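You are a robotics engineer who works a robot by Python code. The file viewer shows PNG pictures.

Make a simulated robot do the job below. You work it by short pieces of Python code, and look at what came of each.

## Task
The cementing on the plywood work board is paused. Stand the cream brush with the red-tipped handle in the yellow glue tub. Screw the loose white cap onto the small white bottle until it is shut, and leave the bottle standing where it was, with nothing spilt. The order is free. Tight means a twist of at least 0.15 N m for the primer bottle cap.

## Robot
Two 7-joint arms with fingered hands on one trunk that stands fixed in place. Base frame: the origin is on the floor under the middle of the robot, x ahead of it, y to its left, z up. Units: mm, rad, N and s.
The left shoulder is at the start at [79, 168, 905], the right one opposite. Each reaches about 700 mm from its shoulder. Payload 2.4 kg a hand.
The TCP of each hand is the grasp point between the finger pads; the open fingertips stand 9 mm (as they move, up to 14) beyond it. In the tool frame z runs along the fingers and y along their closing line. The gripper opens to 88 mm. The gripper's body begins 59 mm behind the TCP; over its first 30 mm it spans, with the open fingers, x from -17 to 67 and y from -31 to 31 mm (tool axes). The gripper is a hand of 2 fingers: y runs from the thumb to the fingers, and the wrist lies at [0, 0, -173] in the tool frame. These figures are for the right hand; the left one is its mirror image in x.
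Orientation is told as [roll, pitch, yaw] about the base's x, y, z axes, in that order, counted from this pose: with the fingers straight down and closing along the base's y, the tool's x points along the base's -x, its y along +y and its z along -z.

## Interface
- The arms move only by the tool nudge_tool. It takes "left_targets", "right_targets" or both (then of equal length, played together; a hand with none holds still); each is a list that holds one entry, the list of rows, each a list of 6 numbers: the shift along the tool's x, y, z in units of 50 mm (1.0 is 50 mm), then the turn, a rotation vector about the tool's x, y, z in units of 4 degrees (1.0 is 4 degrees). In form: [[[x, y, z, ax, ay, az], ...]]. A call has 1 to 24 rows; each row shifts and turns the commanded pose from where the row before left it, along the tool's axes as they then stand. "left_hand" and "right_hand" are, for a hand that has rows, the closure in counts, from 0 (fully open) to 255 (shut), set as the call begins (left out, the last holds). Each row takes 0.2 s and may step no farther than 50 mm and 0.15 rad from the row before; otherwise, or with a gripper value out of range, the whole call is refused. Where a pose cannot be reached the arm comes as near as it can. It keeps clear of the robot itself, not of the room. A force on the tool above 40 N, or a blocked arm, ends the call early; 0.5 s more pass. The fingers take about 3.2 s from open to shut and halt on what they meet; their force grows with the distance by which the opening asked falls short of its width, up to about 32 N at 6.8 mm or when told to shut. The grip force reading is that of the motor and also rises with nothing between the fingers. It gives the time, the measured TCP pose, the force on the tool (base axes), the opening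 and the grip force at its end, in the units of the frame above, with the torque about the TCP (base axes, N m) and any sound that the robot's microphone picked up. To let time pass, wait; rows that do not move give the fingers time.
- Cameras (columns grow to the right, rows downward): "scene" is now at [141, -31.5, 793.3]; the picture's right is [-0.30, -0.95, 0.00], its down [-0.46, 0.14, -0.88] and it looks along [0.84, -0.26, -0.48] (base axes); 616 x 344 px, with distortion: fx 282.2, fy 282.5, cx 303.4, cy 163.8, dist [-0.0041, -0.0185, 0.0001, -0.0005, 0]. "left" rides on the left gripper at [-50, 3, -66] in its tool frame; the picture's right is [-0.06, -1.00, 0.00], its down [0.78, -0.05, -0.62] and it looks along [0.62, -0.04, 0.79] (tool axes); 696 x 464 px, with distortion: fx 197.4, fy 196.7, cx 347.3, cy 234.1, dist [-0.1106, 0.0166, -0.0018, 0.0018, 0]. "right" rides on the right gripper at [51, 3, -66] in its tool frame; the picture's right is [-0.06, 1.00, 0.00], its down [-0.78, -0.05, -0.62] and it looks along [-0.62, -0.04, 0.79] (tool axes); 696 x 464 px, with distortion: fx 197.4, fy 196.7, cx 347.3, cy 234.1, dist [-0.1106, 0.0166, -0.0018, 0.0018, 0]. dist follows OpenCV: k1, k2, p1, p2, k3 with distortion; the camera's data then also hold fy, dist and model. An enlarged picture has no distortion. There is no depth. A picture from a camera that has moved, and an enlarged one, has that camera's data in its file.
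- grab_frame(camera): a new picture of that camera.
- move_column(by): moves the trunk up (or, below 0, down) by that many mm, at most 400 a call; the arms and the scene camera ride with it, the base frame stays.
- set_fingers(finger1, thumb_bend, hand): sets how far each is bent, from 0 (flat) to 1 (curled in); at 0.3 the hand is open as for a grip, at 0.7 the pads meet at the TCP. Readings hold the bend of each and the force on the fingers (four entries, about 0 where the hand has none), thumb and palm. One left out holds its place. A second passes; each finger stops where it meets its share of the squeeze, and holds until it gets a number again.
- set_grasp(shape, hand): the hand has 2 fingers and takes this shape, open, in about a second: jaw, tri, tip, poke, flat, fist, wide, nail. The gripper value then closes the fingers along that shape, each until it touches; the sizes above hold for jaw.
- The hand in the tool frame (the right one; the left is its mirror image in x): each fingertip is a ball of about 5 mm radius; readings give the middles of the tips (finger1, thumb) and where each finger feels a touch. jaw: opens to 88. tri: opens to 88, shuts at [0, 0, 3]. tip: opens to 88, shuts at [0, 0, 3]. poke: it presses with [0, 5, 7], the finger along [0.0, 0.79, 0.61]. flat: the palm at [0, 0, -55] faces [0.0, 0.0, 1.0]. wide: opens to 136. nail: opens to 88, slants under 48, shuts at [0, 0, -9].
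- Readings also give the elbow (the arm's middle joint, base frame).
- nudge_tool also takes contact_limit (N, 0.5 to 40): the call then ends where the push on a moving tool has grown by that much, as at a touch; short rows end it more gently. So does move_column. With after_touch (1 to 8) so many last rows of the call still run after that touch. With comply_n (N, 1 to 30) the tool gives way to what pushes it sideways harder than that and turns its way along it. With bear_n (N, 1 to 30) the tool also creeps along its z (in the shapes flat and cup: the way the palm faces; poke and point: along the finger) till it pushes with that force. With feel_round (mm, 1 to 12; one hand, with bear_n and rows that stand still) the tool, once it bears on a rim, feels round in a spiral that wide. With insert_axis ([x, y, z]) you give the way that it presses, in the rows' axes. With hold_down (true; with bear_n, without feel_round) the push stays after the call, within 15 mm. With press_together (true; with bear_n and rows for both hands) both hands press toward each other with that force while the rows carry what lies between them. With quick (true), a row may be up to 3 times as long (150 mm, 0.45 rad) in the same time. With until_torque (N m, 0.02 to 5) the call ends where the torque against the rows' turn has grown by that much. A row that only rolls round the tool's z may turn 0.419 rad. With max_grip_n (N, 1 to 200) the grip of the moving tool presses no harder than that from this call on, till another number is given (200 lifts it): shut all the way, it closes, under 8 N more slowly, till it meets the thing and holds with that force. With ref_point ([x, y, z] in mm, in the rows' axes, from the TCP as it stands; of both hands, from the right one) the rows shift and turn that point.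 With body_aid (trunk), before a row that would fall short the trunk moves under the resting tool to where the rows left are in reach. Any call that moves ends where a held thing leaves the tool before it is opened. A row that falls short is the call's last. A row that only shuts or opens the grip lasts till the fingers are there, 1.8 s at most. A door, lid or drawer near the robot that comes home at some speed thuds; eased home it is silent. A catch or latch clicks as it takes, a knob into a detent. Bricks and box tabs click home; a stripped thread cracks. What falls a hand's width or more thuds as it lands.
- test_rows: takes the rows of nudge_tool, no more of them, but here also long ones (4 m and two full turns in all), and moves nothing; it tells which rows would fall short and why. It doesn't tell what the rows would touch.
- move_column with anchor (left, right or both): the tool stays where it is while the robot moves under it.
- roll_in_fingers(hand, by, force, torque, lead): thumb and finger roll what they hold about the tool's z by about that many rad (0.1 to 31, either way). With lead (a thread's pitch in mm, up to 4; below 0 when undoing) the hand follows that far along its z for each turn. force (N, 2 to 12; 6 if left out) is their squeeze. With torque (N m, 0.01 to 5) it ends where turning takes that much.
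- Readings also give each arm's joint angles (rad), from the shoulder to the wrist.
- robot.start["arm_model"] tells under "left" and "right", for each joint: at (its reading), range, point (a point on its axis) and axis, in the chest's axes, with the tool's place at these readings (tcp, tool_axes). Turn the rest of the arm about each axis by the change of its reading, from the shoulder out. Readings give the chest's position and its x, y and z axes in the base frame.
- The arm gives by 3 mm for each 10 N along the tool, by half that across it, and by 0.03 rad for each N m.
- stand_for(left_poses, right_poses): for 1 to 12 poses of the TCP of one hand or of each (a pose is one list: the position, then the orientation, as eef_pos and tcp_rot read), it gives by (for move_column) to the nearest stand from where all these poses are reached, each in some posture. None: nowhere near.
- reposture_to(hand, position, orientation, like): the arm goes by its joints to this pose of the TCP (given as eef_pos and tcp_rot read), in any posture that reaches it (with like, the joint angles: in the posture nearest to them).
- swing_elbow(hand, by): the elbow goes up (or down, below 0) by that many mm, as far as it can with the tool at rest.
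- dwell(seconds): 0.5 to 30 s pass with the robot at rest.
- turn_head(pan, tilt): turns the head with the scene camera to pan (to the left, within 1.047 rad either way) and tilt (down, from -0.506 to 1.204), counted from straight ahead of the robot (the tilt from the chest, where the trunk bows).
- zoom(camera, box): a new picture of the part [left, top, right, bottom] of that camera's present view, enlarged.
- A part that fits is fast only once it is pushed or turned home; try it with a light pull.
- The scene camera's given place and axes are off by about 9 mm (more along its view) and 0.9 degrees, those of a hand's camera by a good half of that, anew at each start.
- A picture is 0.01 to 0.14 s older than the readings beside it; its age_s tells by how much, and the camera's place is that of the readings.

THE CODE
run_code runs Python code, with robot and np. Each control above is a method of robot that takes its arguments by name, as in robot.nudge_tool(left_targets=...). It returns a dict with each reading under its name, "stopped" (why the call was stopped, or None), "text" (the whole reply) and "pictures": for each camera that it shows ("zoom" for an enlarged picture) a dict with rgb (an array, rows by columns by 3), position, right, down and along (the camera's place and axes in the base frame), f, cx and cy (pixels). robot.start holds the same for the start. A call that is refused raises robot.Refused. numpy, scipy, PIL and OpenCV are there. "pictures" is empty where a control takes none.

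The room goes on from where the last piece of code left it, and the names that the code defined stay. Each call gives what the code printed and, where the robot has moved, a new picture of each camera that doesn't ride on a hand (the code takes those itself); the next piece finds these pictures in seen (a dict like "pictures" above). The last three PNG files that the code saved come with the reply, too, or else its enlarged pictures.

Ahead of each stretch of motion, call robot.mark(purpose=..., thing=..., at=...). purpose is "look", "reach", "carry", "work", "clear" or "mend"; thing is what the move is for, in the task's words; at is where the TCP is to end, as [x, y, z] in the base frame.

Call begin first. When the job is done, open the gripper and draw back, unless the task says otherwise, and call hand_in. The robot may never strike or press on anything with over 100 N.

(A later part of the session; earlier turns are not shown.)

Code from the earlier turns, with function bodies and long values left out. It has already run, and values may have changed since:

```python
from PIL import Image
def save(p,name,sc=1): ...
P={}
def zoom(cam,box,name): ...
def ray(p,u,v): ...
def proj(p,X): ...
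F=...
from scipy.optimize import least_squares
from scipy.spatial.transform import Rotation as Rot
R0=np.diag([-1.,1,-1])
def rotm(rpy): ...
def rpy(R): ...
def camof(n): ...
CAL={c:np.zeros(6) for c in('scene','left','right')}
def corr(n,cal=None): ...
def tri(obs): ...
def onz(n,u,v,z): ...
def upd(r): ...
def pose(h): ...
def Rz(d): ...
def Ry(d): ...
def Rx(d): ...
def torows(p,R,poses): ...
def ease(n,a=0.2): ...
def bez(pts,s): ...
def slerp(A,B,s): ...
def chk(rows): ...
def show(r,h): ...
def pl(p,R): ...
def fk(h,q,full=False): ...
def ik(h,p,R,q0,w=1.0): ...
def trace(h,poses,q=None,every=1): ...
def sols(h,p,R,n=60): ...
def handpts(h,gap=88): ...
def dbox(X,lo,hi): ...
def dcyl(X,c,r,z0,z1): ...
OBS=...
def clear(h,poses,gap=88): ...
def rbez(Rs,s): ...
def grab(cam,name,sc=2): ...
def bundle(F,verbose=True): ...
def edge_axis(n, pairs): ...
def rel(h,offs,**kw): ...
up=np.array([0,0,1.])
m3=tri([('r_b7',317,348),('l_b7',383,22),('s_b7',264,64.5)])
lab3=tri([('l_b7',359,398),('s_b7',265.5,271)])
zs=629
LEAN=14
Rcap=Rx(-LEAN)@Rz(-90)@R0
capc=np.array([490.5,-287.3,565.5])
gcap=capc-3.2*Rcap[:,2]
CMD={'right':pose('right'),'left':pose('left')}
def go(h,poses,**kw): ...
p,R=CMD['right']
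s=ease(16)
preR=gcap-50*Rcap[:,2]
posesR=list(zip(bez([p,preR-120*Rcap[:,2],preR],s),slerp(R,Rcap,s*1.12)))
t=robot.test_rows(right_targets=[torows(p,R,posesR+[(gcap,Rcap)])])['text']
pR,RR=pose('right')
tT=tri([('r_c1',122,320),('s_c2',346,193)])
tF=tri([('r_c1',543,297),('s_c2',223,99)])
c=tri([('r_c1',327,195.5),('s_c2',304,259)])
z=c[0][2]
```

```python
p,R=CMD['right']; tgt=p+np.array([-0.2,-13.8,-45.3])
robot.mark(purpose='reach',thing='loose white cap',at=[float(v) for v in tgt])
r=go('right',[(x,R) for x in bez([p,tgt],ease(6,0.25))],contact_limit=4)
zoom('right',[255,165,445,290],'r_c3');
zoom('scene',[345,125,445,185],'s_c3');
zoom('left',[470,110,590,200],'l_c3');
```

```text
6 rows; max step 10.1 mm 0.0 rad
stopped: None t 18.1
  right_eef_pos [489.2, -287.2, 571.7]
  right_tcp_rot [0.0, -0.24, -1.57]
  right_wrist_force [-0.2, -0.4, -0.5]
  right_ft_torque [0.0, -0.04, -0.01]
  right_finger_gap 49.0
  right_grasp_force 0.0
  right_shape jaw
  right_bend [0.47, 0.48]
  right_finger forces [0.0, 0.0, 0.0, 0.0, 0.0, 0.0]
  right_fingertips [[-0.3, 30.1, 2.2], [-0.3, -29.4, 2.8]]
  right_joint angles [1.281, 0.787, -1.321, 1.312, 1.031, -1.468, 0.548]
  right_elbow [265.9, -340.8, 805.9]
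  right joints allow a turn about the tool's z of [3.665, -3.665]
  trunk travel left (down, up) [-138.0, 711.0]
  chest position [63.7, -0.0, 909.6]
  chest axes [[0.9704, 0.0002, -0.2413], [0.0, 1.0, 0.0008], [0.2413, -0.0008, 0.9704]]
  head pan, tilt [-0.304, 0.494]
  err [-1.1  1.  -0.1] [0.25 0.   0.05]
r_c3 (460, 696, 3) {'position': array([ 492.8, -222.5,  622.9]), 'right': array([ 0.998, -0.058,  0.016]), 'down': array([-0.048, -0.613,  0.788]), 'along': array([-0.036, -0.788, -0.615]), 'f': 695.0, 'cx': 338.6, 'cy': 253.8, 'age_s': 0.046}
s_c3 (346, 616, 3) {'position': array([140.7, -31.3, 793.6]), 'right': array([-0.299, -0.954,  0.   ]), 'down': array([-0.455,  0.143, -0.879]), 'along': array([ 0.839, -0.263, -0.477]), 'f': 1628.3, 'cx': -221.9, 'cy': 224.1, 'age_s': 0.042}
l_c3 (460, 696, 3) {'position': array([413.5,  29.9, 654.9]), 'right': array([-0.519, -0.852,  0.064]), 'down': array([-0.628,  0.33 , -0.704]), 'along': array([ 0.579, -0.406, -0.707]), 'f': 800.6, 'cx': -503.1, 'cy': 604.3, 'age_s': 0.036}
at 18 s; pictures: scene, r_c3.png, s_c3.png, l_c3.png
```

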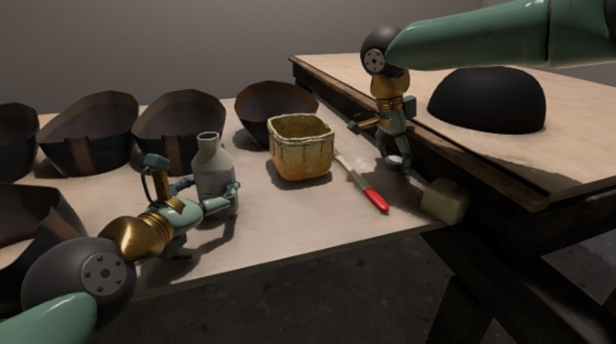

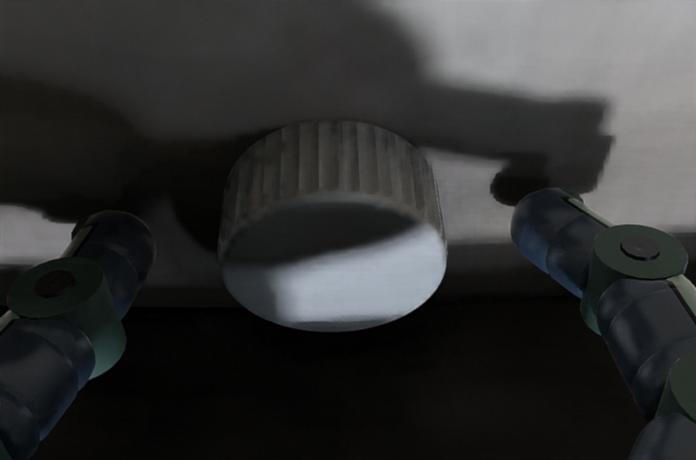

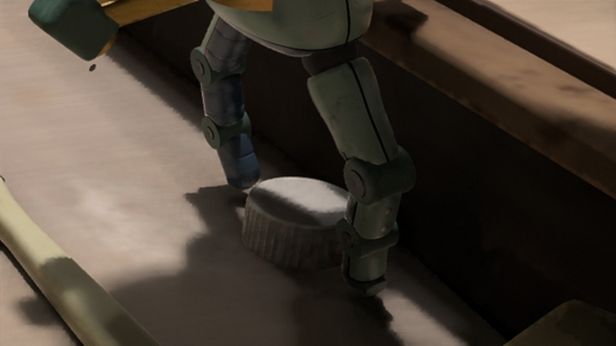

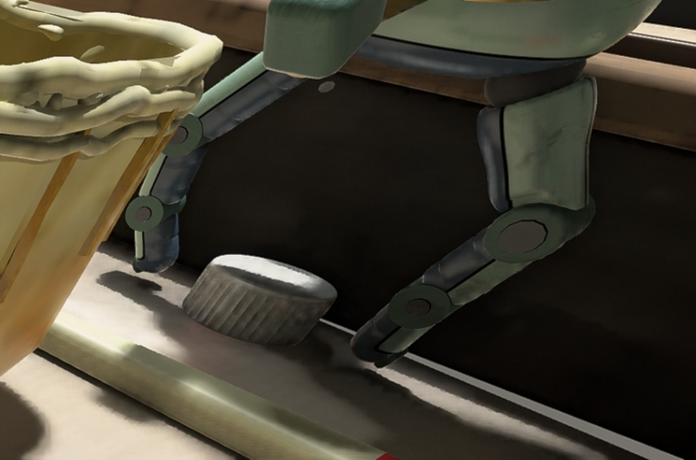

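```python
c=tri([('r_c3',334,264),('s_c3',304,201),('l_c3',274,275)]); print('cap top',c)
pT=tri([('r_c3',56,284),('s_c3',346,237),('l_c3',418,306)]); pF=tri([('r_c3',640,247),('s_c3',209,132),('l_c3',143,214)]); print(pT,pF)
tT=tri([('r_c3',120,246),('s_c3',362,278),('l_c3',372,346)]); tF=tri([('r_c3',545,222),('s_c3',243,173),('l_c3',158,256)]); print(tT,tF)
R=CMD['right'][1]
print('tips from pins',(pT[0]+pF[0])/2+R@np.array([-5.4,0,13.6]))
```

```text
cap top (array([ 491.4, -288.3,  572.7]), [0.4, 0.9, 0.8])
(array([ 457.9, -278.2,  580.3]), [0.4, 0.9, 1.2]) (array([ 528.9, -279.1,  578.7]), [0.5, 1.0, 1.5])
(array([ 460.5, -288.2,  565.7]), [1.2, 0.5, 1.0]) (array([ 521.3, -287.7,  567.3]), [0.4, 1.0, 1.2])
tips from pins [ 493.4  -287.18  567.61]
at 18 s; pictures: none, as the robot has not moved
```

```python
p,R=CMD['right']; tgt=p+np.array([0.5,-0.7,-0.3])
r=go('right',[(tgt,R)]*7,right_hand=255,max_grip_n=16)
zoom('right',[255,165,445,290],'r_c4');
zoom('scene',[345,125,445,185],'s_c4');
zoom('left',[470,110,590,200],'l_c4');
```

```text
7 rows; max step 0.9 mm 0.0 rad
stopped: None t 20.7
  right_eef_pos [490.0, -287.8, 571.1]
  right_tcp_rot [0.0, -0.24, -1.57]
  right_wrist_force [0.3, 0.5, -0.2]
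  right_mean force [0.14, -0.07, 0.2]
  right_ft_torque [0.0, 0.01, 0.03]
  right_finger_gap 25.7
  right_grasp_force 16.1
  right_shape jaw
  right_bend [0.59, 0.59]
  right_finger forces [14.7, 0.0, 0.1, 0.0, 14.9, 0.0]
  right_fingertips [[0.3, 17.9, 3.1], [0.3, -17.2, 2.5]]
  right_touch [[0.1, 16.1, 3.3], [0.0, -14.1, 3.2]]
  right_joint angles [1.281, 0.785, -1.319, 1.302, 1.031, -1.464, 0.541]
  right_elbow [262.8, -342.2, 804.5]
  right joints allow a turn about the tool's z of [3.665, -3.665]
  trunk travel left (down, up) [-138.0, 711.0]
  chest position [63.8, -0.0, 909.6]
  chest axes [[0.9704, 0.0002, -0.2414], [0.0, 1.0, 0.0009], [0.2414, -0.0008, 0.9704]]
  head pan, tilt [-0.304, 0.494]
  err [-0.8  1.1 -0.4] [0.25 0.   0.05]
r_c4 (460, 696, 3) {'position': array([ 493. , -224.4,  623.2]), 'right': array([ 0.998, -0.058,  0.016]), 'down': array([-0.048, -0.613,  0.789]), 'along': array([-0.036, -0.788, -0.614]), 'f': 695.0, 'cx': 338.6, 'cy': 253.8, 'age_s': 0.035}
s_c4 (346, 616, 3) {'position': array([140.7, -31.3, 793.6]), 'right': array([-0.3  , -0.954,  0.   ]), 'down': array([-0.455,  0.143, -0.879]), 'along': array([ 0.839, -0.263, -0.477]), 'f': 1628.3, 'cx': -221.9, 'cy': 224.1, 'age_s': 0.032}
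l_c4 (460, 696, 3) {'position': array([413.5,  29.9, 654.9]), 'right': array([-0.519, -0.852,  0.064]), 'down': array([-0.628,  0.33 , -0.704]), 'along': array([ 0.579, -0.406, -0.707]), 'f': 800.6, 'cx': -503.1, 'cy': 604.3, 'age_s': 0.026}
at 21 s; pictures: scene, r_c4.png, s_c4.png, l_c4.png
```

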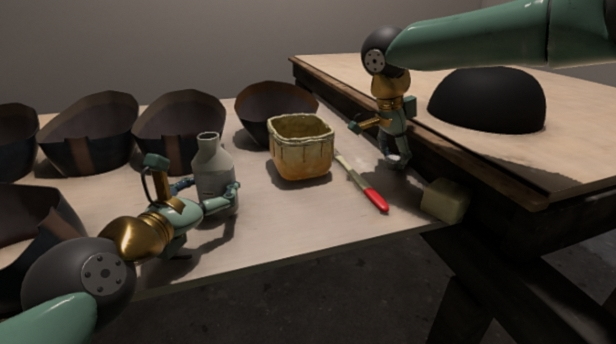

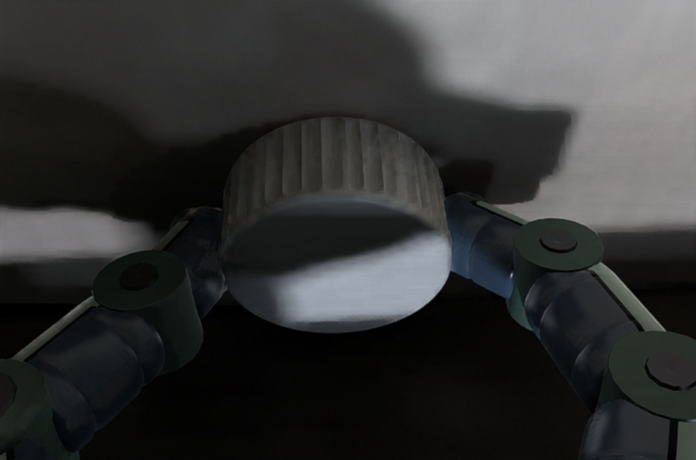

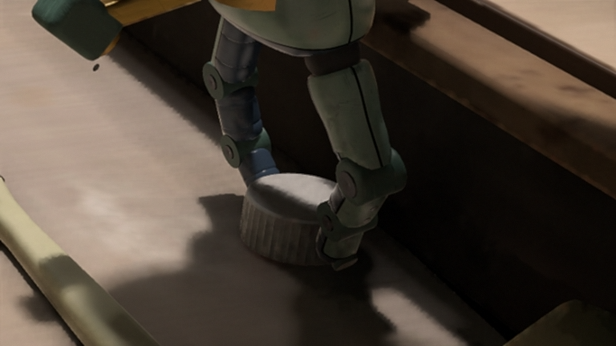

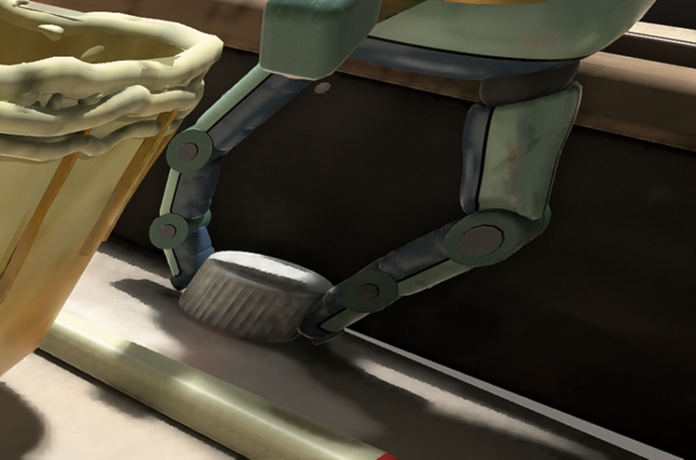

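```python
mouth=tri([('r_b7',317,348),('l_b7',383,22),('s_b7',264,64.5)])[0]; print(mouth)
pg,Rg=CMD['right']
capT=np.array([0.1,0.6,3.6])   # cap middle in the tool frame
axT=Rg.T@np.array([0,0,-1.])
WIND=205
Rw=Rz(WIND)@Rg
c0=pg+Rg@capT; c1=np.r_[mouth[:2],mouth[2]+7+9]
n=32; s=ease(n,0.14)
cs=bez([c0,c0+[0,18,120],c0+[-15,20,190],c1+[0,-60,45],c1+[0,0,45],c1],s)
w=np.r_[np.zeros(3),ease(n-3,0.1)]
carry=[(c-Rz(WIND*a)@Rg@capT,Rz(WIND*a)@Rg) for c,a in zip(cs,w)]
chk(torows(pg,Rg,carry))
def handpts(h,gap=88):
    sx=1 if h=='right' else -1; pts=[]
    for y in(-1,1):
        for z,yy,rr in((3,gap/2+5,6),(-11,gap/3+19,8),(-32,gap/8+30,10)): pts.append((0,y*yy,z,rr))
    for x in(-12,12):
        for y in(-26,26):
            for z in(-64,-85): pts.append((sx*x,y,z,6))
    for y in(-12,12): pts+=[(sx*58,y,-68,12),(sx*62,y,-78,12),(-sx*32,y,-92,12),(-sx*32,y,-120,12)]
    pts+= [(0,0,-115,28),(0,0,-145,38),(0,0,-173,45)]
    return np.array(pts,float)
OBS.update({'board':lambda X:dbox(X,[350,-320,540],[900,700,560]),'tub':lambda X:dbox(X,[485,-189,554],[594,-93,634]),
 'strip':lambda X:dbox(X,[281,-325,616],[1000,-298,629]),'bench':lambda X:dbox(X,[286,-900,500],[1000,-316,636]),
 'bottle':lambda X:np.minimum(dcyl(X,mouth[:2],24.5,554,637),dcyl(X,mouth[:2],15,554,664)),
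 'block':lambda X:dbox(X,[340,-320,554],[405,-254,594])})
clear('right',carry,30)
q=trace('right',carry,every=2)
cS=np.r_[mouth[:2],657]
turn=[(cS-Rz(WIND-a)@Rg@capT,Rz(WIND-a)@Rg) for a in np.arange(0,341,20)]
trace('right',turn,q)
print(robot.test_rows(right_targets=[torows(pg,Rg,carry[3::4]+turn[1:17])])['text'])
```

```text
[462.9  -7.6 661.9]
32 rows; max step 14.5 mm 0.137 rad
{'bottle': (9, 31), 'shoeL': (130, 31), 'board': (4, 0), 'tub': (8, 1), 'strip': (7, 5), 'bench': (21, 0), 'block': (43, 0), 'shoesB': (68, 31)}
0 tcp [ 491. -289.  573.] q [ 1.28  0.78 -1.32  1.28  1.03 -1.47  0.53] e 0.0 elbow [ 266. -338.  805.] wrist [ 491. -247.  741.]
2 tcp [ 491. -287.  586.] q [ 1.3   0.79 -1.31  1.32  1.04 -1.5   0.54] e 0.0 elbow [ 266. -341.  810.] wrist [ 491. -245.  754.]
4 tcp [ 490. -283.  611.] q [ 1.34  0.83 -1.31  1.41  1.06 -1.55  0.48] e 0.0 elbow [ 263. -349.  821.] wrist [ 486. -241.  779.]
6 tcp [ 488. -276.  639.] q [ 1.39  0.89 -1.31  1.54  1.08 -1.56  0.28] e 0.0 elbow [ 257. -360.  834.] wrist [ 474. -237.  807.]
8 tcp [ 486. -266.  666.] q [ 1.44  0.94 -1.31  1.65  1.11 -1.56  0.06] e 0.0 elbow [ 251. -369.  846.] wrist [ 462. -232.  834.]
10 tcp [ 483. -250.  689.] q [ 1.48  0.96 -1.3   1.74  1.15 -1.56 -0.15] e 0.0 elbow [ 249. -374.  855.] wrist [ 450. -223.  857.]
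12 tcp [ 479. -227.  706.] q [ 1.52  0.96 -1.3   1.81  1.19 -1.55 -0.36] e 0.0 elbow [ 250. -374.  862.] wrist [ 441. -211.  874.]
14 tcp [ 476. -201.  718.] q [ 1.54  0.94 -1.29  1.85  1.23 -1.54 -0.57] e 0.0 elbow [ 255. -370.  865.] wrist [ 435. -196.  886.]
16 tcp [ 473. -173.  724.] q [ 1.56  0.91 -1.29  1.87  1.27 -1.52 -0.79] e 0.0 elbow [ 263. -364.  866.] wrist [ 432. -179.  892.]
18 tcp [ 471. -145.  727.] q [ 1.57  0.86 -1.3   1.87  1.32 -1.49 -1.01] e 0.0 elbow [ 273. -354.  866.] wrist [ 433. -162.  895.]
20 tcp [ 469. -116.  727.] q [ 1.58  0.79 -1.31  1.85  1.36 -1.48 -1.25] e 0.0 elbow [ 285. -341.  864.] wrist [ 436. -143.  895.]
22 tcp [467. -87. 725.] q [ 1.58  0.71 -1.31  1.8   1.41 -1.47 -1.49] e 0.0 elbow [ 297. -324.  862.] wrist [ 443. -122.  893.]
24 tcp [465. -59. 720.] q [ 1.58  0.63 -1.33  1.73  1.45 -1.46 -1.74] e 0.0 elbow [ 310. -304.  859.] wrist [452. -99. 888.]
26 tcp [464. -31. 711.] q [ 1.58  0.53 -1.35  1.64  1.48 -1.47 -2.01] e 0.0 elbow [ 322. -280.  855.] wrist [462. -73. 879.]
28 tcp [464. -11. 695.] q [ 1.56  0.44 -1.37  1.54  1.51 -1.47 -2.3 ] e 0.0 elbow [ 329. -258.  848.] wrist [473. -52. 863.]
30 tcp [464.  -8. 683.] q [ 1.55  0.4  -1.38  1.47  1.52 -1.48 -2.52] e 0.0 elbow [ 331. -248.  844.] wrist [481. -47. 851.]
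31 tcp [464.  -8. 681.] q [ 1.55  0.4  -1.39  1.47  1.52 -1.48 -2.54] e 0.0 elbow [ 332. -247.  843.] wrist [482. -46. 849.]
0 tcp [464.  -8. 661.] q [ 1.51  0.39 -1.41  1.44  1.5  -1.45 -2.56] e 0.0 elbow [ 330. -246.  833.] wrist [482. -46. 828.]
1 tcp [464.  -8. 661.] q [ 1.49  0.44 -1.39  1.54  1.42 -1.4  -2.17] e 0.0 elbow [ 325. -257.  829.] wrist [467. -50. 829.]
2 tcp [463.  -9. 661.] q [ 1.47  0.46 -1.38  1.62  1.31 -1.38 -1.76] e 0.0 elbow [ 321. -263.  825.] wrist [452. -49. 829.]
3 tcp [463.  -9. 661.] q [ 1.44  0.46 -1.37  1.68  1.2  -1.4  -1.35] e 0.0 elbow [ 319. -263.  820.] wrist [439. -43. 829.]
4 tcp [463.  -9. 661.] q [ 1.42  0.44 -1.35  1.72  1.09 -1.46 -0.96] e 0.0 elbow [ 319. -258.  814.] wrist [428. -33. 829.]
5 tcp [462.  -8. 661.] q [ 1.4   0.4  -1.33  1.72  1.   -1.56 -0.59] e 0.0 elbow [ 320. -248.  808.] wrist [422. -19. 829.]
6 tcp [462.  -8. 661.] q [ 1.38  0.35 -1.31  1.7   0.94 -1.66 -0.25] e 0.0 elbow [ 322. -234.  802.] wrist [420.  -4. 829.]
7 tcp [462.  -8. 661.] q [ 1.36  0.29 -1.27  1.64  0.9  -1.77  0.07] e 0.0 elbow [ 323. -218.  796.] wrist [424.  10. 829.]
8 tcp [462.  -7. 661.] q [ 1.34  0.22 -1.23  1.57  0.87 -1.87  0.37] e 0.0 elbow [ 324. -201.  791.] wrist [432.  22. 829.]
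9 tcp [462.  -7. 661.] q [ 1.31  0.16 -1.17  1.48  0.84 -1.95  0.66] e 0.0 elbow [ 323. -185.  786.] wrist [444.  31. 829.]
10 tcp [462.  -7. 661.] q [ 1.31  0.11 -1.13  1.38  0.85 -2.01  0.95] e 0.0 elbow [ 323. -172.  785.] wrist [459.  35. 829.]
11 tcp [463.  -7. 661.] q [ 1.34  0.09 -1.14  1.29  0.93 -2.01  1.27] e 0.0 elbow [ 327. -167.  793.] wrist [473.  34. 829.]
12 tcp [463.  -7. 661.] q [ 1.35  0.08 -1.11  1.22  0.99 -2.01  1.58] e 0.0 elbow [ 328. -164.  796.] wrist [487.  28. 829.]
13 tcp [463.  -7. 661.] q [ 1.34  0.08 -1.06  1.18  1.02 -2.01  1.89] e 0.0 elbow [ 327. -164.  794.] wrist [498.  17. 829.]
14 tcp [463.  -7. 661.] q [ 1.3   0.08 -0.97  1.17  1.02 -2.01  2.2 ] e 0.0 elbow [ 324. -167.  787.] wrist [504.   4. 828.]
15 tcp [464.  -7. 661.] q [ 1.26  0.09 -0.88  1.2   1.01 -2.    2.52] e 0.0 elbow [ 319. -171.  777.] wrist [506. -11. 828.]
16 tcp [464.  -7. 661.] q [ 1.2   0.11 -0.79  1.27  0.97 -1.99  2.85] e 0.0 elbow [ 312. -177.  765.] wrist [502. -25. 828.]
17 tcp [464.  -8. 661.] q [ 1.08  0.03 -0.55  1.28  0.74 -2.01  3.  ] e 16.8 elbow [ 296. -159.  742.] wrist [503. -41. 820.]
every row is in reach
right fingertips at the last pose, as now bent (base frame): [[455.0, -22.0, 657.0], [470.0, 9.0, 657.0]]
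at 21 s; pictures: scene
```

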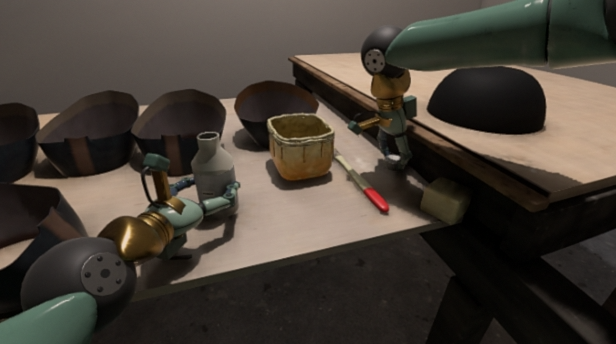

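```python
WIND=218
def capPose(c,a): 
    R=Rz(a)@Rg; return (np.array(c,float)-R@capT,R)
cm=c0+[-5,26,105]
s=ease(8,0.25); cs=bez([c0,c0+[0,12,55],cm],s); ws=[0,0,0,4,12,20.5,29,36]
lift=[capPose(c,a) for c,a in zip(cs,ws)]
s=ease(24,0.2); cs=bez([cm,cm+[-8,40,75],c1+[0,-70,55],c1+[0,0,40],c1],s); ws=36+(WIND-36)*ease(24,0.1)
carry=[capPose(c,a) for c,a in zip(cs,ws)]
chk(torows(pg,Rg,lift+carry)); clear('right',lift+carry,30)
robot.mark(purpose='carry',thing='loose white cap',at=[float(v) for v in capPose(cS,WIND)[0]])
r=go('right',lift)
if r['stopped'] is None and r['right_finger_gap']>22:
    r=go('right',carry)
zoom('right',[255,140,445,290],'r_d1');
zoom('scene',[160,95,260,165],'s_d1');
zoom('left',[290,0,480,110],'l_d1');
```

```text
32 rows; max step 18.1 mm 0.148 rad
{'bottle': (9, 31), 'shoeL': (126, 31), 'board': (7, 0), 'tub': (8, 0), 'strip': (10, 0), 'bench': (21, 0), 'block': (44, 0), 'shoesB': (71, 31)}
8 rows; max step 18.1 mm 0.148 rad
stopped: None t 22.7
  right_eef_pos [484.6, -261.7, 676.2]
  right_tcp_rot [0.0, -0.242, -0.939]
  right_wrist_force [-0.9, -0.4, 0.5]
  right_ft_torque [-0.02, 0.0, -0.01]
  right_finger_gap 25.6
  right_grasp_force 15.8
  right_shape jaw
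  right_bend [0.59, 0.59]
  right_finger forces [14.8, 0.1, 0.1, 0.0, 14.8, 0.0]
  right_fingertips [[0.3, 17.9, 3.1], [0.3, -17.2, 2.5]]
  right_touch [[0.4, 16.4, 3.4], [-0.1, -14.2, 2.3]]
  right_joint angles [1.463, 0.942, -1.306, 1.682, 1.124, -1.592, 0.077]
  right_elbow [248.2, -372.8, 850.0]
  right joints allow a turn about the tool's z of [3.316, -3.142]
  trunk travel left (down, up) [-138.0, 711.0]
  chest position [63.5, -0.1, 910.0]
  chest axes [[0.9706, 0.0002, -0.2408], [0.0, 1.0, 0.0009], [0.2408, -0.0009, 0.9706]]
  head pan, tilt [-0.304, 0.494]
  err [-0.9  1.7 -0.3] [0.11 0.08 0.2 ]
24 rows; max step 15.4 mm 0.147 rad
stopped: None t 28.4
  right_eef_pos [462.2, -5.7, 681.4]
  right_tcp_rot [-0.001, -0.244, 2.233]
  right_wrist_force [0.0, 1.0, -0.4]
  right_ft_torque [-0.01, -0.02, -0.02]
  right_finger_gap 25.6
  right_grasp_force 16.4
  right_shape jaw
  right_bend [0.59, 0.59]
  right_finger forces [14.9, 0.0, 0.0, 0.0, 14.9, 0.1]
  right_fingertips [[0.3, 17.9, 3.1], [0.3, -17.2, 2.5]]
  right_touch [[0.0, 16.0, 3.2], [0.1, -14.0, 2.6]]
  right_joint angles [1.571, 0.37, -1.408, 1.424, 1.562, -1.518, -2.773]
  right_elbow [337.1, -237.4, 848.0]
  right joints allow a turn about the tool's z of [5.76, -0.175]
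  trunk travel left (down, up) [-138.0, 711.0]
  chest position [62.6, 0.3, 910.1]
  chest axes [[0.9705, 0.0001, -0.2413], [0.0, 1.0, 0.0002], [0.2413, -0.0002, 0.9705]]
  head pan, tilt [-0.304, 0.494]
  err [-1.6  2.1 -0. ] [ 0.02 -0.06 -0.07]
r_d1 (460, 696, 3) {'position': array([500.5, -60.9, 731.7]), 'right': array([-0.824, -0.566,  0.014]), 'down': array([-0.338,  0.512,  0.79 ]), 'along': array([-0.454,  0.646, -0.614]), 'f': 575.2, 'cx': 340.4, 'cy': 289.4, 'age_s': 0.039}
s_d1 (346, 616, 3) {'position': array([140.9, -30.8, 793.8]), 'right': array([-0.299, -0.954,  0.001]), 'down': array([-0.455,  0.142, -0.879]), 'along': array([ 0.838, -0.264, -0.477]), 'f': 1394.7, 'cx': 770.3, 'cy': 340.5, 'age_s': 0.035}
l_d1 (460, 696, 3) {'position': array([413.5,  30.1, 654.8]), 'right': array([-0.52 , -0.852,  0.064]), 'down': array([-0.628,  0.33 , -0.704]), 'along': array([ 0.579, -0.406, -0.707]), 'f': 600.0, 'cx': 211.2, 'cy': 855.9, 'age_s': 0.029}
at 28 s; pictures: scene, r_d1.png, s_d1.png, l_d1.png
```

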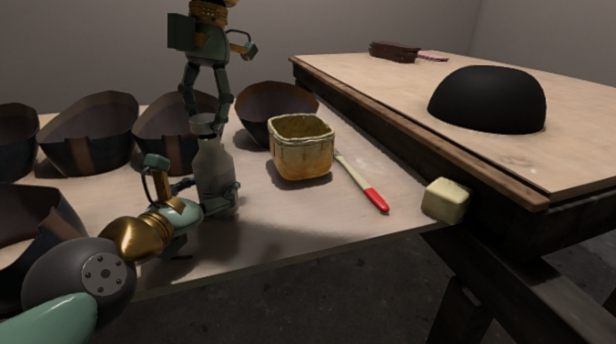

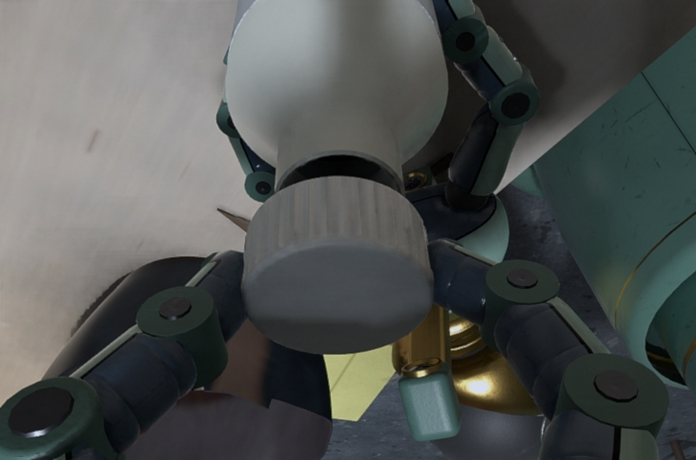

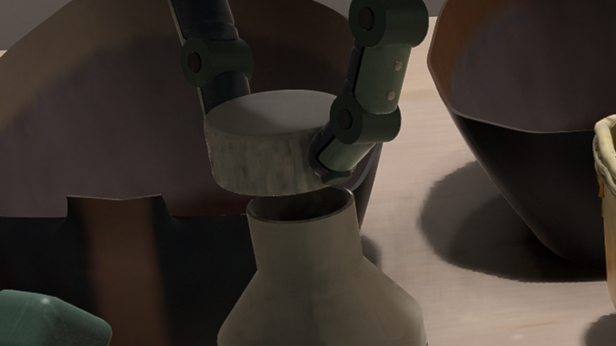

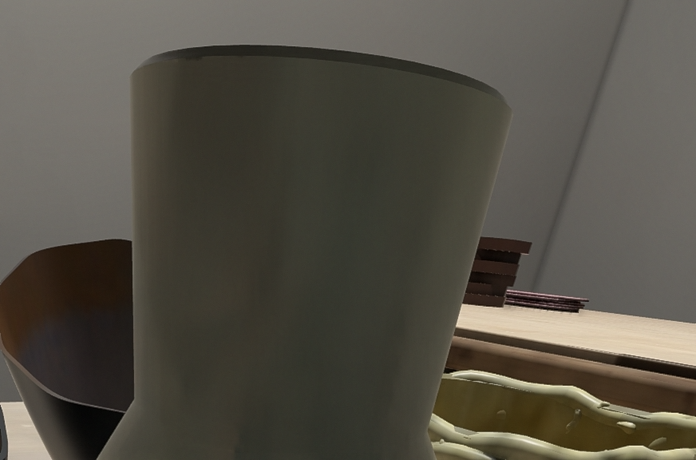

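```python
from PIL import ImageDraw
def circ(c,nrm,r,n=360):
    nrm=np.array(nrm,float)/np.linalg.norm(nrm); a=np.cross(nrm,[0,1,0]); a/=np.linalg.norm(a); b=np.cross(nrm,a)
    t=np.linspace(0,2*np.pi,n)[:,None]; return np.array(c)+r*(a*np.cos(t)+b*np.sin(t))
def cdist(n,c,nrm,r,pts):
    uv=proj(corr(n),circ(c,nrm,r,240)); A=uv[:-1]; D=np.diff(uv,axis=0); out=[]
    for q in np.array(pts,float):
        t=np.clip(((q-A)*D).sum(1)/(D*D).sum(1),0,1); E=q-(A+t[:,None]*D); i=np.argmin((E*E).sum(1))
        out.append((D[i,0]*E[i,1]-D[i,1]*E[i,0])/np.linalg.norm(D[i]))
    return np.array(out)
def overlay(n,circles,name,sc=2,gamma=0.6):
    a=(255*(np.asarray(P[n]['rgb'])/255.)**gamma).astype('uint8'); im=Image.fromarray(a); im=im.resize((im.width*sc,im.height*sc),Image.LANCZOS); d=ImageDraw.Draw(im)
    for c,nrm,r,col in circles:
        for u,v in proj(corr(n),circ(c,nrm,r,60)): d.ellipse([(u+.5)*sc-1.2,(v+.5)*sc-1.2,(u+.5)*sc+1.2,(v+.5)*sc+1.2],fill=col)
    im.save(name)
def fitcap(top,botm,x0,fixr=None):
    def f(x):
        nrm=np.array([x[3],x[4],1]); nrm/=np.linalg.norm(nrm)
        r=[cdist(n,x[:3]+nrm*x[6]/2,nrm,x[5],q) for n,q in top.items()]+[cdist(n,x[:3]-nrm*x[6]/2,nrm,x[5],q) for n,q in botm.items()]
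        if fixr: r.append((x[5:7]-fixr)*30)
        return np.concatenate(r)
    so=least_squares(f,np.r_[x0,0,0,15.2,13],diff_step=None,x_scale=[1,1,1,.05,.05,1,1]); print('cap',so.x,'rms',np.sqrt(np.mean(so.fun**2))); return so.x
def fitmouth(o,x0):
    so=least_squares(lambda x:np.concatenate([cdist(n,x[:3],[0,0,1],x[3],q) for n,q in o.items()]),np.r_[x0,12]); print('mouth',so.x,'rms',np.sqrt(np.mean(so.fun**2))); return so.x
xc=fitcap({'r_d1':[(243,288),(255,322),(290,346),(340,354),(390,341),(420,315),(433,280),(335,241)],'s_d1':[(204,123),(215,106),(250,93),(290,89),(330,95),(270,136)]},
 {'r_d1':[(335,176),(290,184),(260,207),(380,182),(410,202)],'s_d1':[(213,178),(230,190),(270,196),(310,191)]},c1)
xm=fitmouth({'r_d1':[(340,150),(274,188),(403,185),(300,160),(385,162)],'s_d1':[(246,209),(355,200),(300,223),(335,186)]},mouth)
def circs(xc,xm):
    nrm=np.array([xc[3],xc[4],1]); nrm/=np.linalg.norm(nrm)
    return [(xc[:3]+nrm*xc[6]/2,nrm,xc[5],'red'),(xc[:3]-nrm*xc[6]/2,nrm,xc[5],'yellow'),(xm[:3],[0,0,1],xm[3],'cyan')]
for n in('r_d1','s_d1','l_d1'): overlay(n,circs(xc,xm),'o_'+n+'.png')
```

```text
cap [462.074  -8.404 677.069  -0.04   -0.039  16.218  12.867] rms 5.32853665327726
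mouth [461.519  -9.263 661.259  13.212] rms 4.582372549208121
at 28 s; pictures: o_r_d1.png, o_s_d1.png, o_l_d1.png
```

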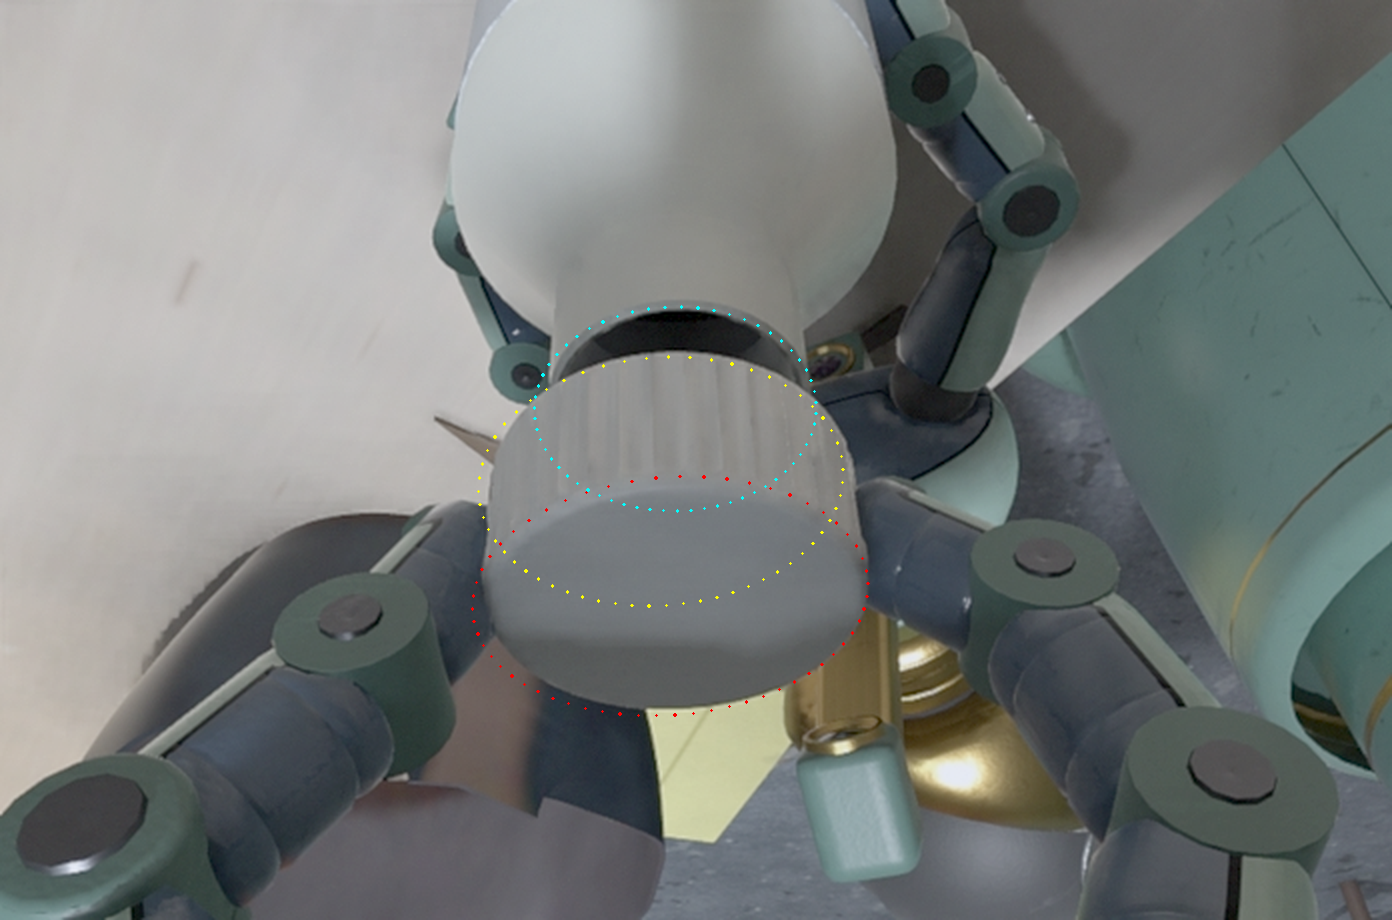

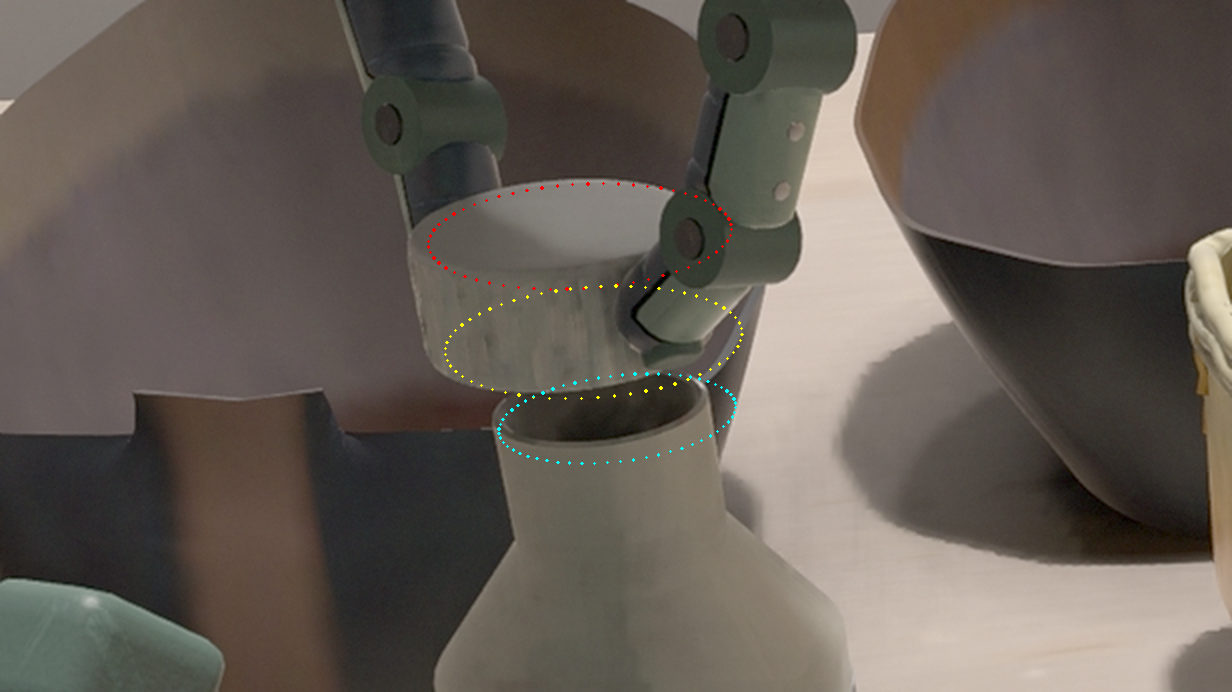

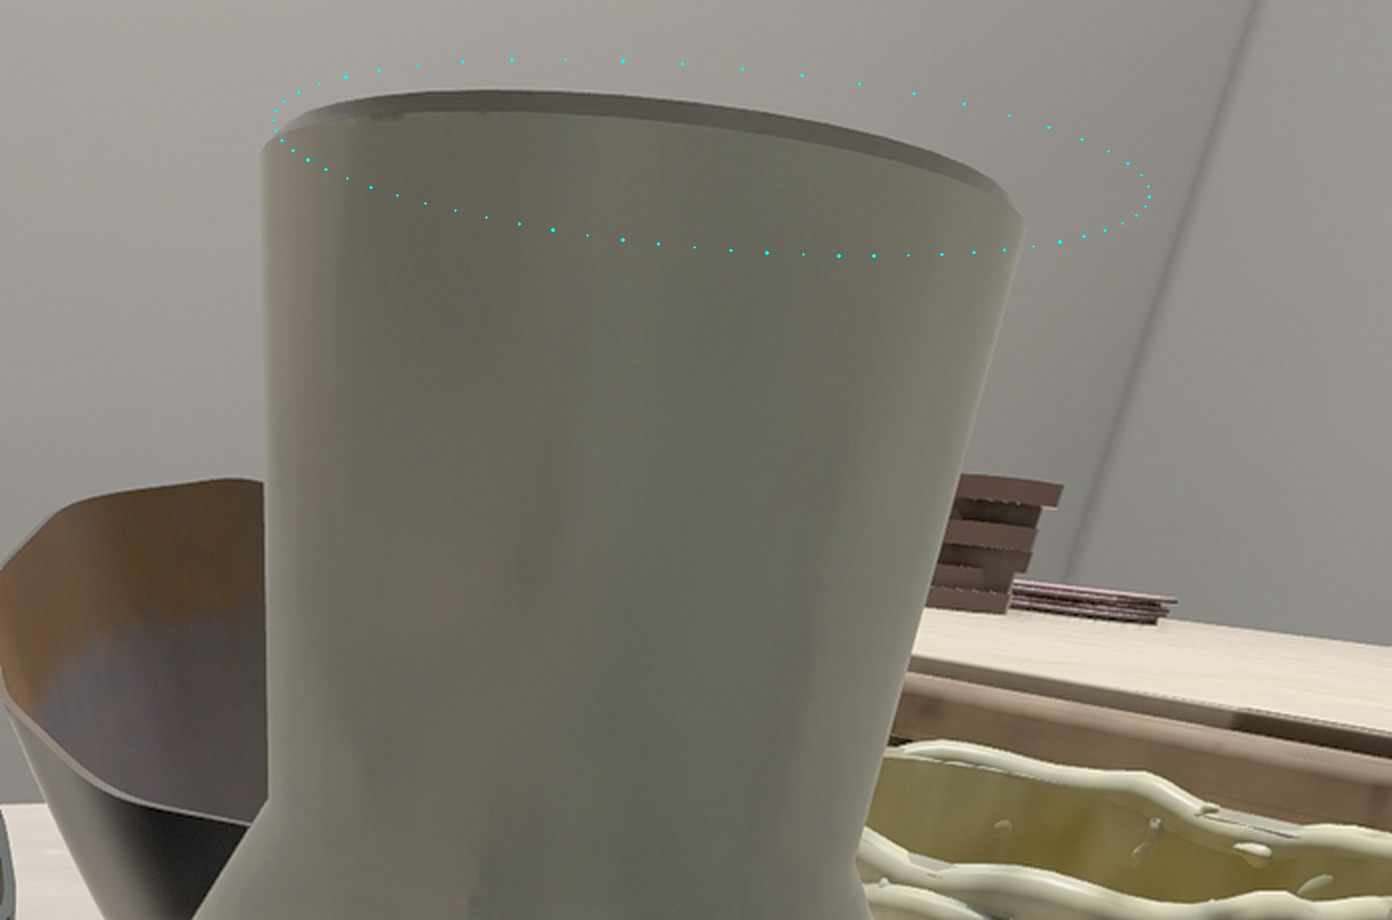

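```python
def jointfit(top,botm,mo,c0,m0):
    names=sorted(set(top)|set(botm)|set(mo))
    for n in names: P[n].setdefault('pos0',np.array(P[n]['position']))
    def f(x):
        for i,n in enumerate(names): P[n]['position']=P[n]['pos0']+x[8+3*i:11+3*i]
        nrm=np.array([x[3],x[4],1]); nrm/=np.linalg.norm(nrm)
        r=[cdist(n,x[:3]+nrm*x[6]/2,nrm,x[5],q) for n,q in top.items()]+[cdist(n,x[:3]-nrm*x[6]/2,nrm,x[5],q) for n,q in botm.items()]+[cdist(n,m0,[0,0,1],x[7],q) for n,q in mo.items()]
        r.append(x[8:]/1.5)
        return np.concatenate(r)
    so=least_squares(f,np.r_[c0,0,0,15.2,13,12,np.zeros(3*len(names))],x_scale='jac'); f(so.x)
    print('cap',so.x[:7],'mouth r',so.x[7],dict(zip(names,so.x[8:].reshape(-1,3))),'rms',np.sqrt(np.mean(so.fun**2)))
    return so.x[:7],np.r_[m0,so.x[7]]
xc,xm=jointfit({'r_d1':[(243,288),(255,322),(290,346),(340,354),(390,341),(420,315),(433,280),(335,241)],'s_d1':[(204,123),(215,106),(250,93),(290,89),(330,95),(270,137)]},
 {'r_d1':[(335,176),(290,184),(260,207),(380,182),(410,202)],'s_d1':[(213,178),(230,190),(270,196),(310,191)]},
 {'r_d1':[(340,150),(274,188),(403,185),(300,160),(385,162)],'s_d1':[(246.5,209),(355,200),(300,223),(335,186)],'l_d1':[(131,77),(180,55),(260,50),(350,56),(440,72),(512,111)]},c1,mouth)
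print('offset',xc[:3]-mouth,'tilt deg',np.degrees(xc[3:5]))
for n in('r_d1','s_d1'): overlay(n,circs(xc,xm),'o_'+n+'.png')
```

```text
cap [462.576  -5.839 677.464  -0.022  -0.019  15.559  13.535] mouth r 12.09180712648994 {'l_d1': array([-1.069,  1.23 ,  0.923]), 'r_d1': array([0.892, 3.124, 1.223]), 's_d1': array([ 0.008, -0.022, -0.268])} rms 1.1724993912684207
offset [-0.324  1.761 15.564] tilt deg [-1.283 -1.088]
at 28 s; pictures: o_r_d1.png, o_s_d1.png
```

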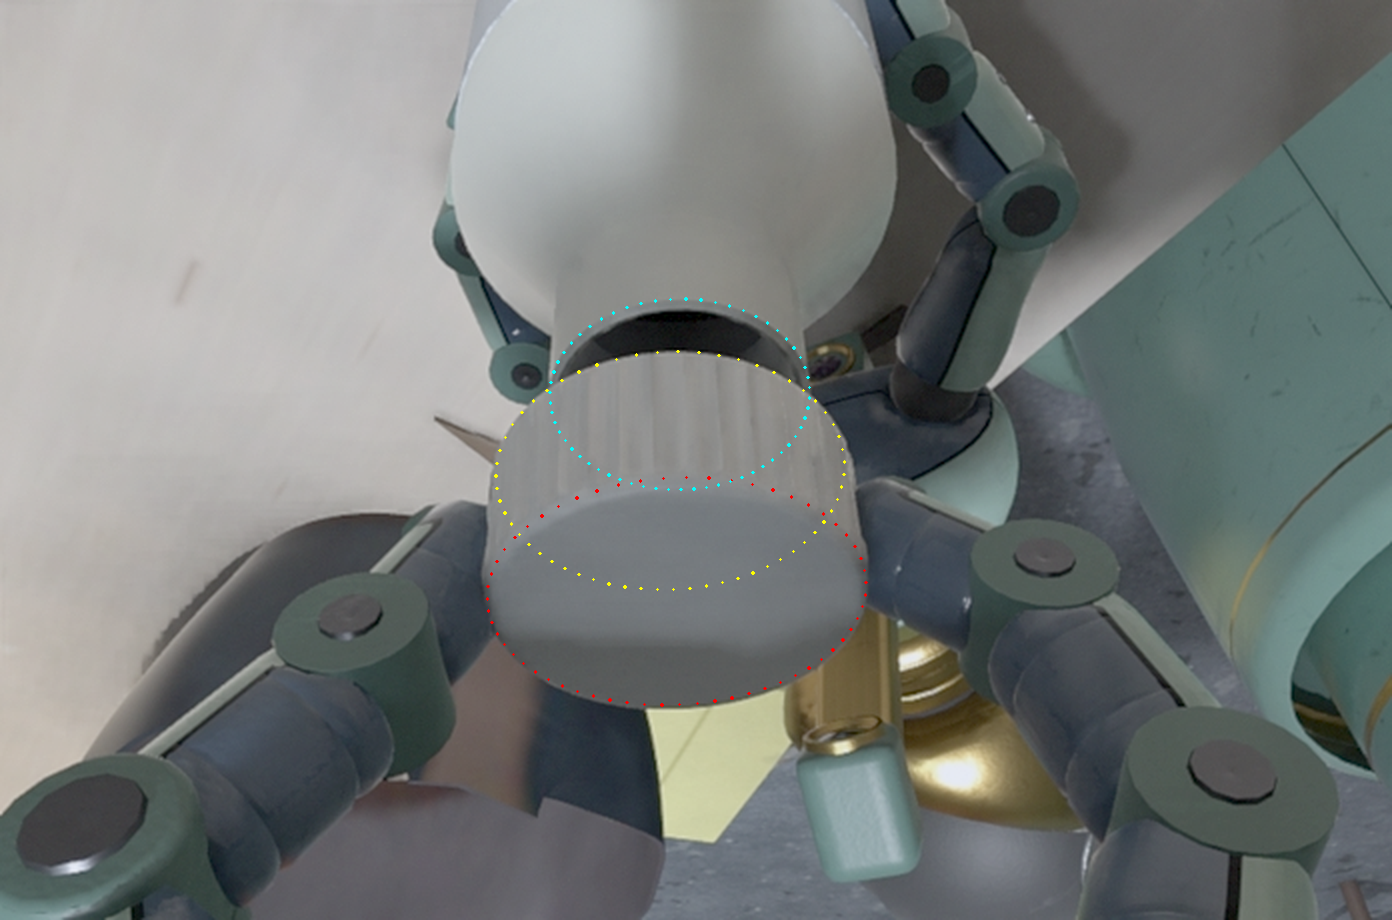

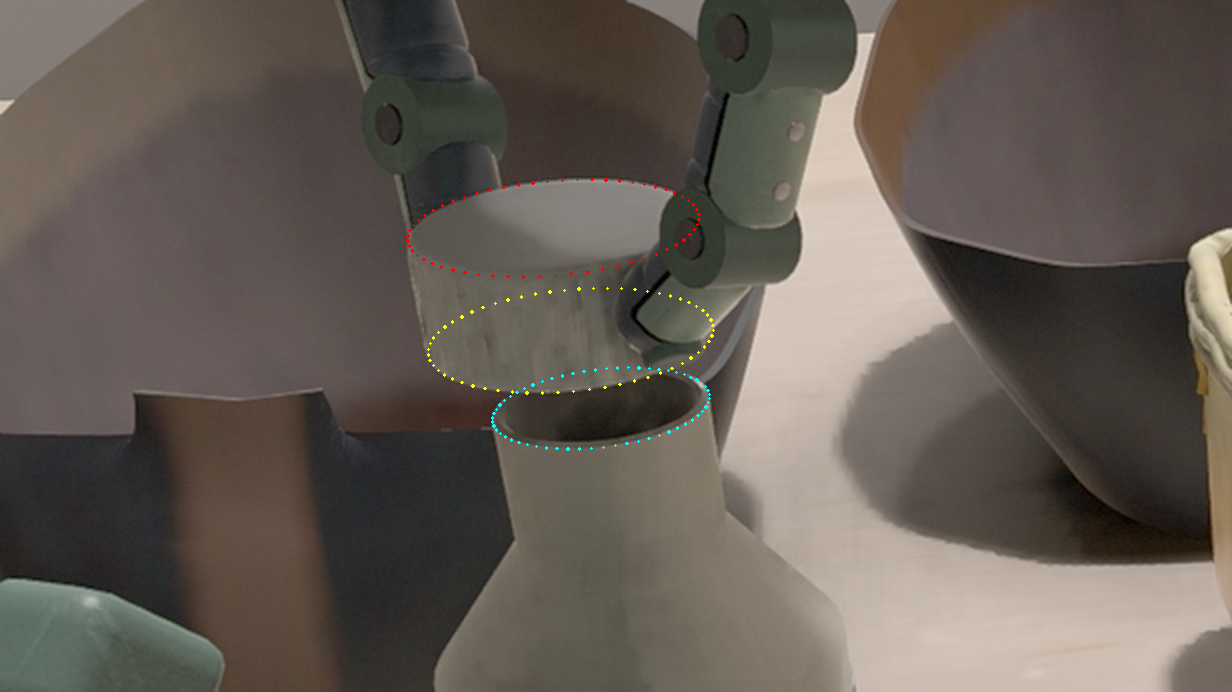

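```python
p,R=CMD['right']; dxy=np.array([0.2,-1.8,0])
ps=[(p+0.6*dxy-2*up,R),(p+dxy-4.5*up,R)]+[(p+dxy-z*up,R) for z in np.arange(6.5,22,1.5)]
r=go('right',ps,contact_limit=3); show(r,'left')
zoom('right',[255,140,445,290],'r_d2');
zoom('scene',[160,95,260,165],'s_d2');
zoom('left',[270,0,500,130],'l_d2');
```

```text
13 rows; max step 2.6 mm 0.0 rad
stopped: stopped in row 12 (right hand): the force on the tool changed by as much as was asked; the commanded pose now lies on the row's line, as far along as the tool got t 31.3
  right_eef_pos [464.6, -8.2, 664.1]
  right_tcp_rot [0.0, -0.244, 2.233]
  right_wrist_force [-0.2, 0.5, 1.5]
  right_ft_torque [0.0, -0.02, 0.01]
  right_finger_gap 25.6
  right_grasp_force 15.8
  right_shape jaw
  right_bend [0.59, 0.59]
  right_finger forces [15.3, 0.0, 0.0, 0.0, 15.0, 0.0]
  right_fingertips [[0.3, 17.9, 3.1], [0.3, -17.2, 2.5]]
  right_touch [[-0.3, 16.0, 2.6], [0.5, -15.1, 1.4]]
  right_joint angles [1.539, 0.368, -1.419, 1.407, 1.539, -1.492, -2.794]
  right_elbow [335.8, -240.2, 839.6]
  right joints allow a turn about the tool's z of [5.76, -0.175]
  trunk travel left (down, up) [-139.0, 711.0]
  chest position [62.6, 0.3, 910.0]
  chest axes [[0.9705, 0.0, -0.2413], [0.0, 1.0, 0.0002], [0.2413, -0.0002, 0.9705]]
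  head pan, tilt [-0.304, 0.494]
  stopped in row 12 (right hand) the force on the tool changed by as much as was asked; the commanded pose now lies on the row's line, as far along as the tool got
  err [0.6 1.4 4.2] [-0.02 -0.01 -0.06]
stopped: stopped in row 12 (right hand): the force on the tool changed by as much as was asked; the commanded pose now lies on the row's line, as far along as the tool got t 31.3
  left_eef_pos [462.2, -5.0, 598.8]
  left_tcp_rot [-0.028, -1.45, -0.529]
  left_wrist_force [0.7, -0.5, 2.3]
  left_ft_torque [0.01, -0.01, 0.0]
  left_finger_gap 39.9
  left_grasp_force 16.1
  left_shape jaw
  left_bend [0.54, 0.5]
  left_finger forces [16.1, 0.0, 0.0, 0.0, 15.9, 0.0]
  left_fingertips [[0.2, 23.1, 3.1], [-0.2, -27.4, 3.4]]
  left_touch [[0.4, 21.5, 2.9], [-0.3, -25.8, 3.1]]
  left_joint angles [0.168, 0.119, -0.419, 1.74, -2.443, 0.211, -2.192]
  left_elbow [84.5, 188.8, 634.3]
  right joints allow a turn about the tool's z of [5.76, -0.175]
  trunk travel left (down, up) [-139.0, 711.0]
  chest position [62.6, 0.3, 910.0]
  chest axes [[0.9705, 0.0, -0.2413], [0.0, 1.0, 0.0002], [0.2413, -0.0002, 0.9705]]
  head pan, tilt [-0.304, 0.494]
  stopped in row 12 (right hand) the force on the tool changed by as much as was asked; the commanded pose now lies on the row's line, as far along as the tool got
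r_d2 (460, 696, 3) {'position': array([501.1, -61.9, 717.9]), 'right': array([-0.824, -0.567,  0.015]), 'down': array([-0.338,  0.512,  0.789]), 'along': array([-0.456,  0.645, -0.614]), 'f': 575.2, 'cx': 340.4, 'cy': 289.4, 'age_s': 0.037}
s_d2 (346, 616, 3) {'position': array([140.8, -30.8, 793.8]), 'right': array([-0.3  , -0.954,  0.001]), 'down': array([-0.455,  0.142, -0.879]), 'along': array([ 0.838, -0.264, -0.477]), 'f': 1394.7, 'cx': 770.3, 'cy': 340.5, 'age_s': 0.034}
l_d2 (460, 696, 3) {'position': array([413.5,  30.2, 655. ]), 'right': array([-0.519, -0.852,  0.064]), 'down': array([-0.629,  0.33 , -0.704]), 'along': array([ 0.579, -0.406, -0.707]), 'f': 497.1, 'cx': 234.0, 'cy': 721.6, 'age_s': 0.028}
at 31 s; pictures: scene, r_d2.png, s_d2.png, l_d2.png
```

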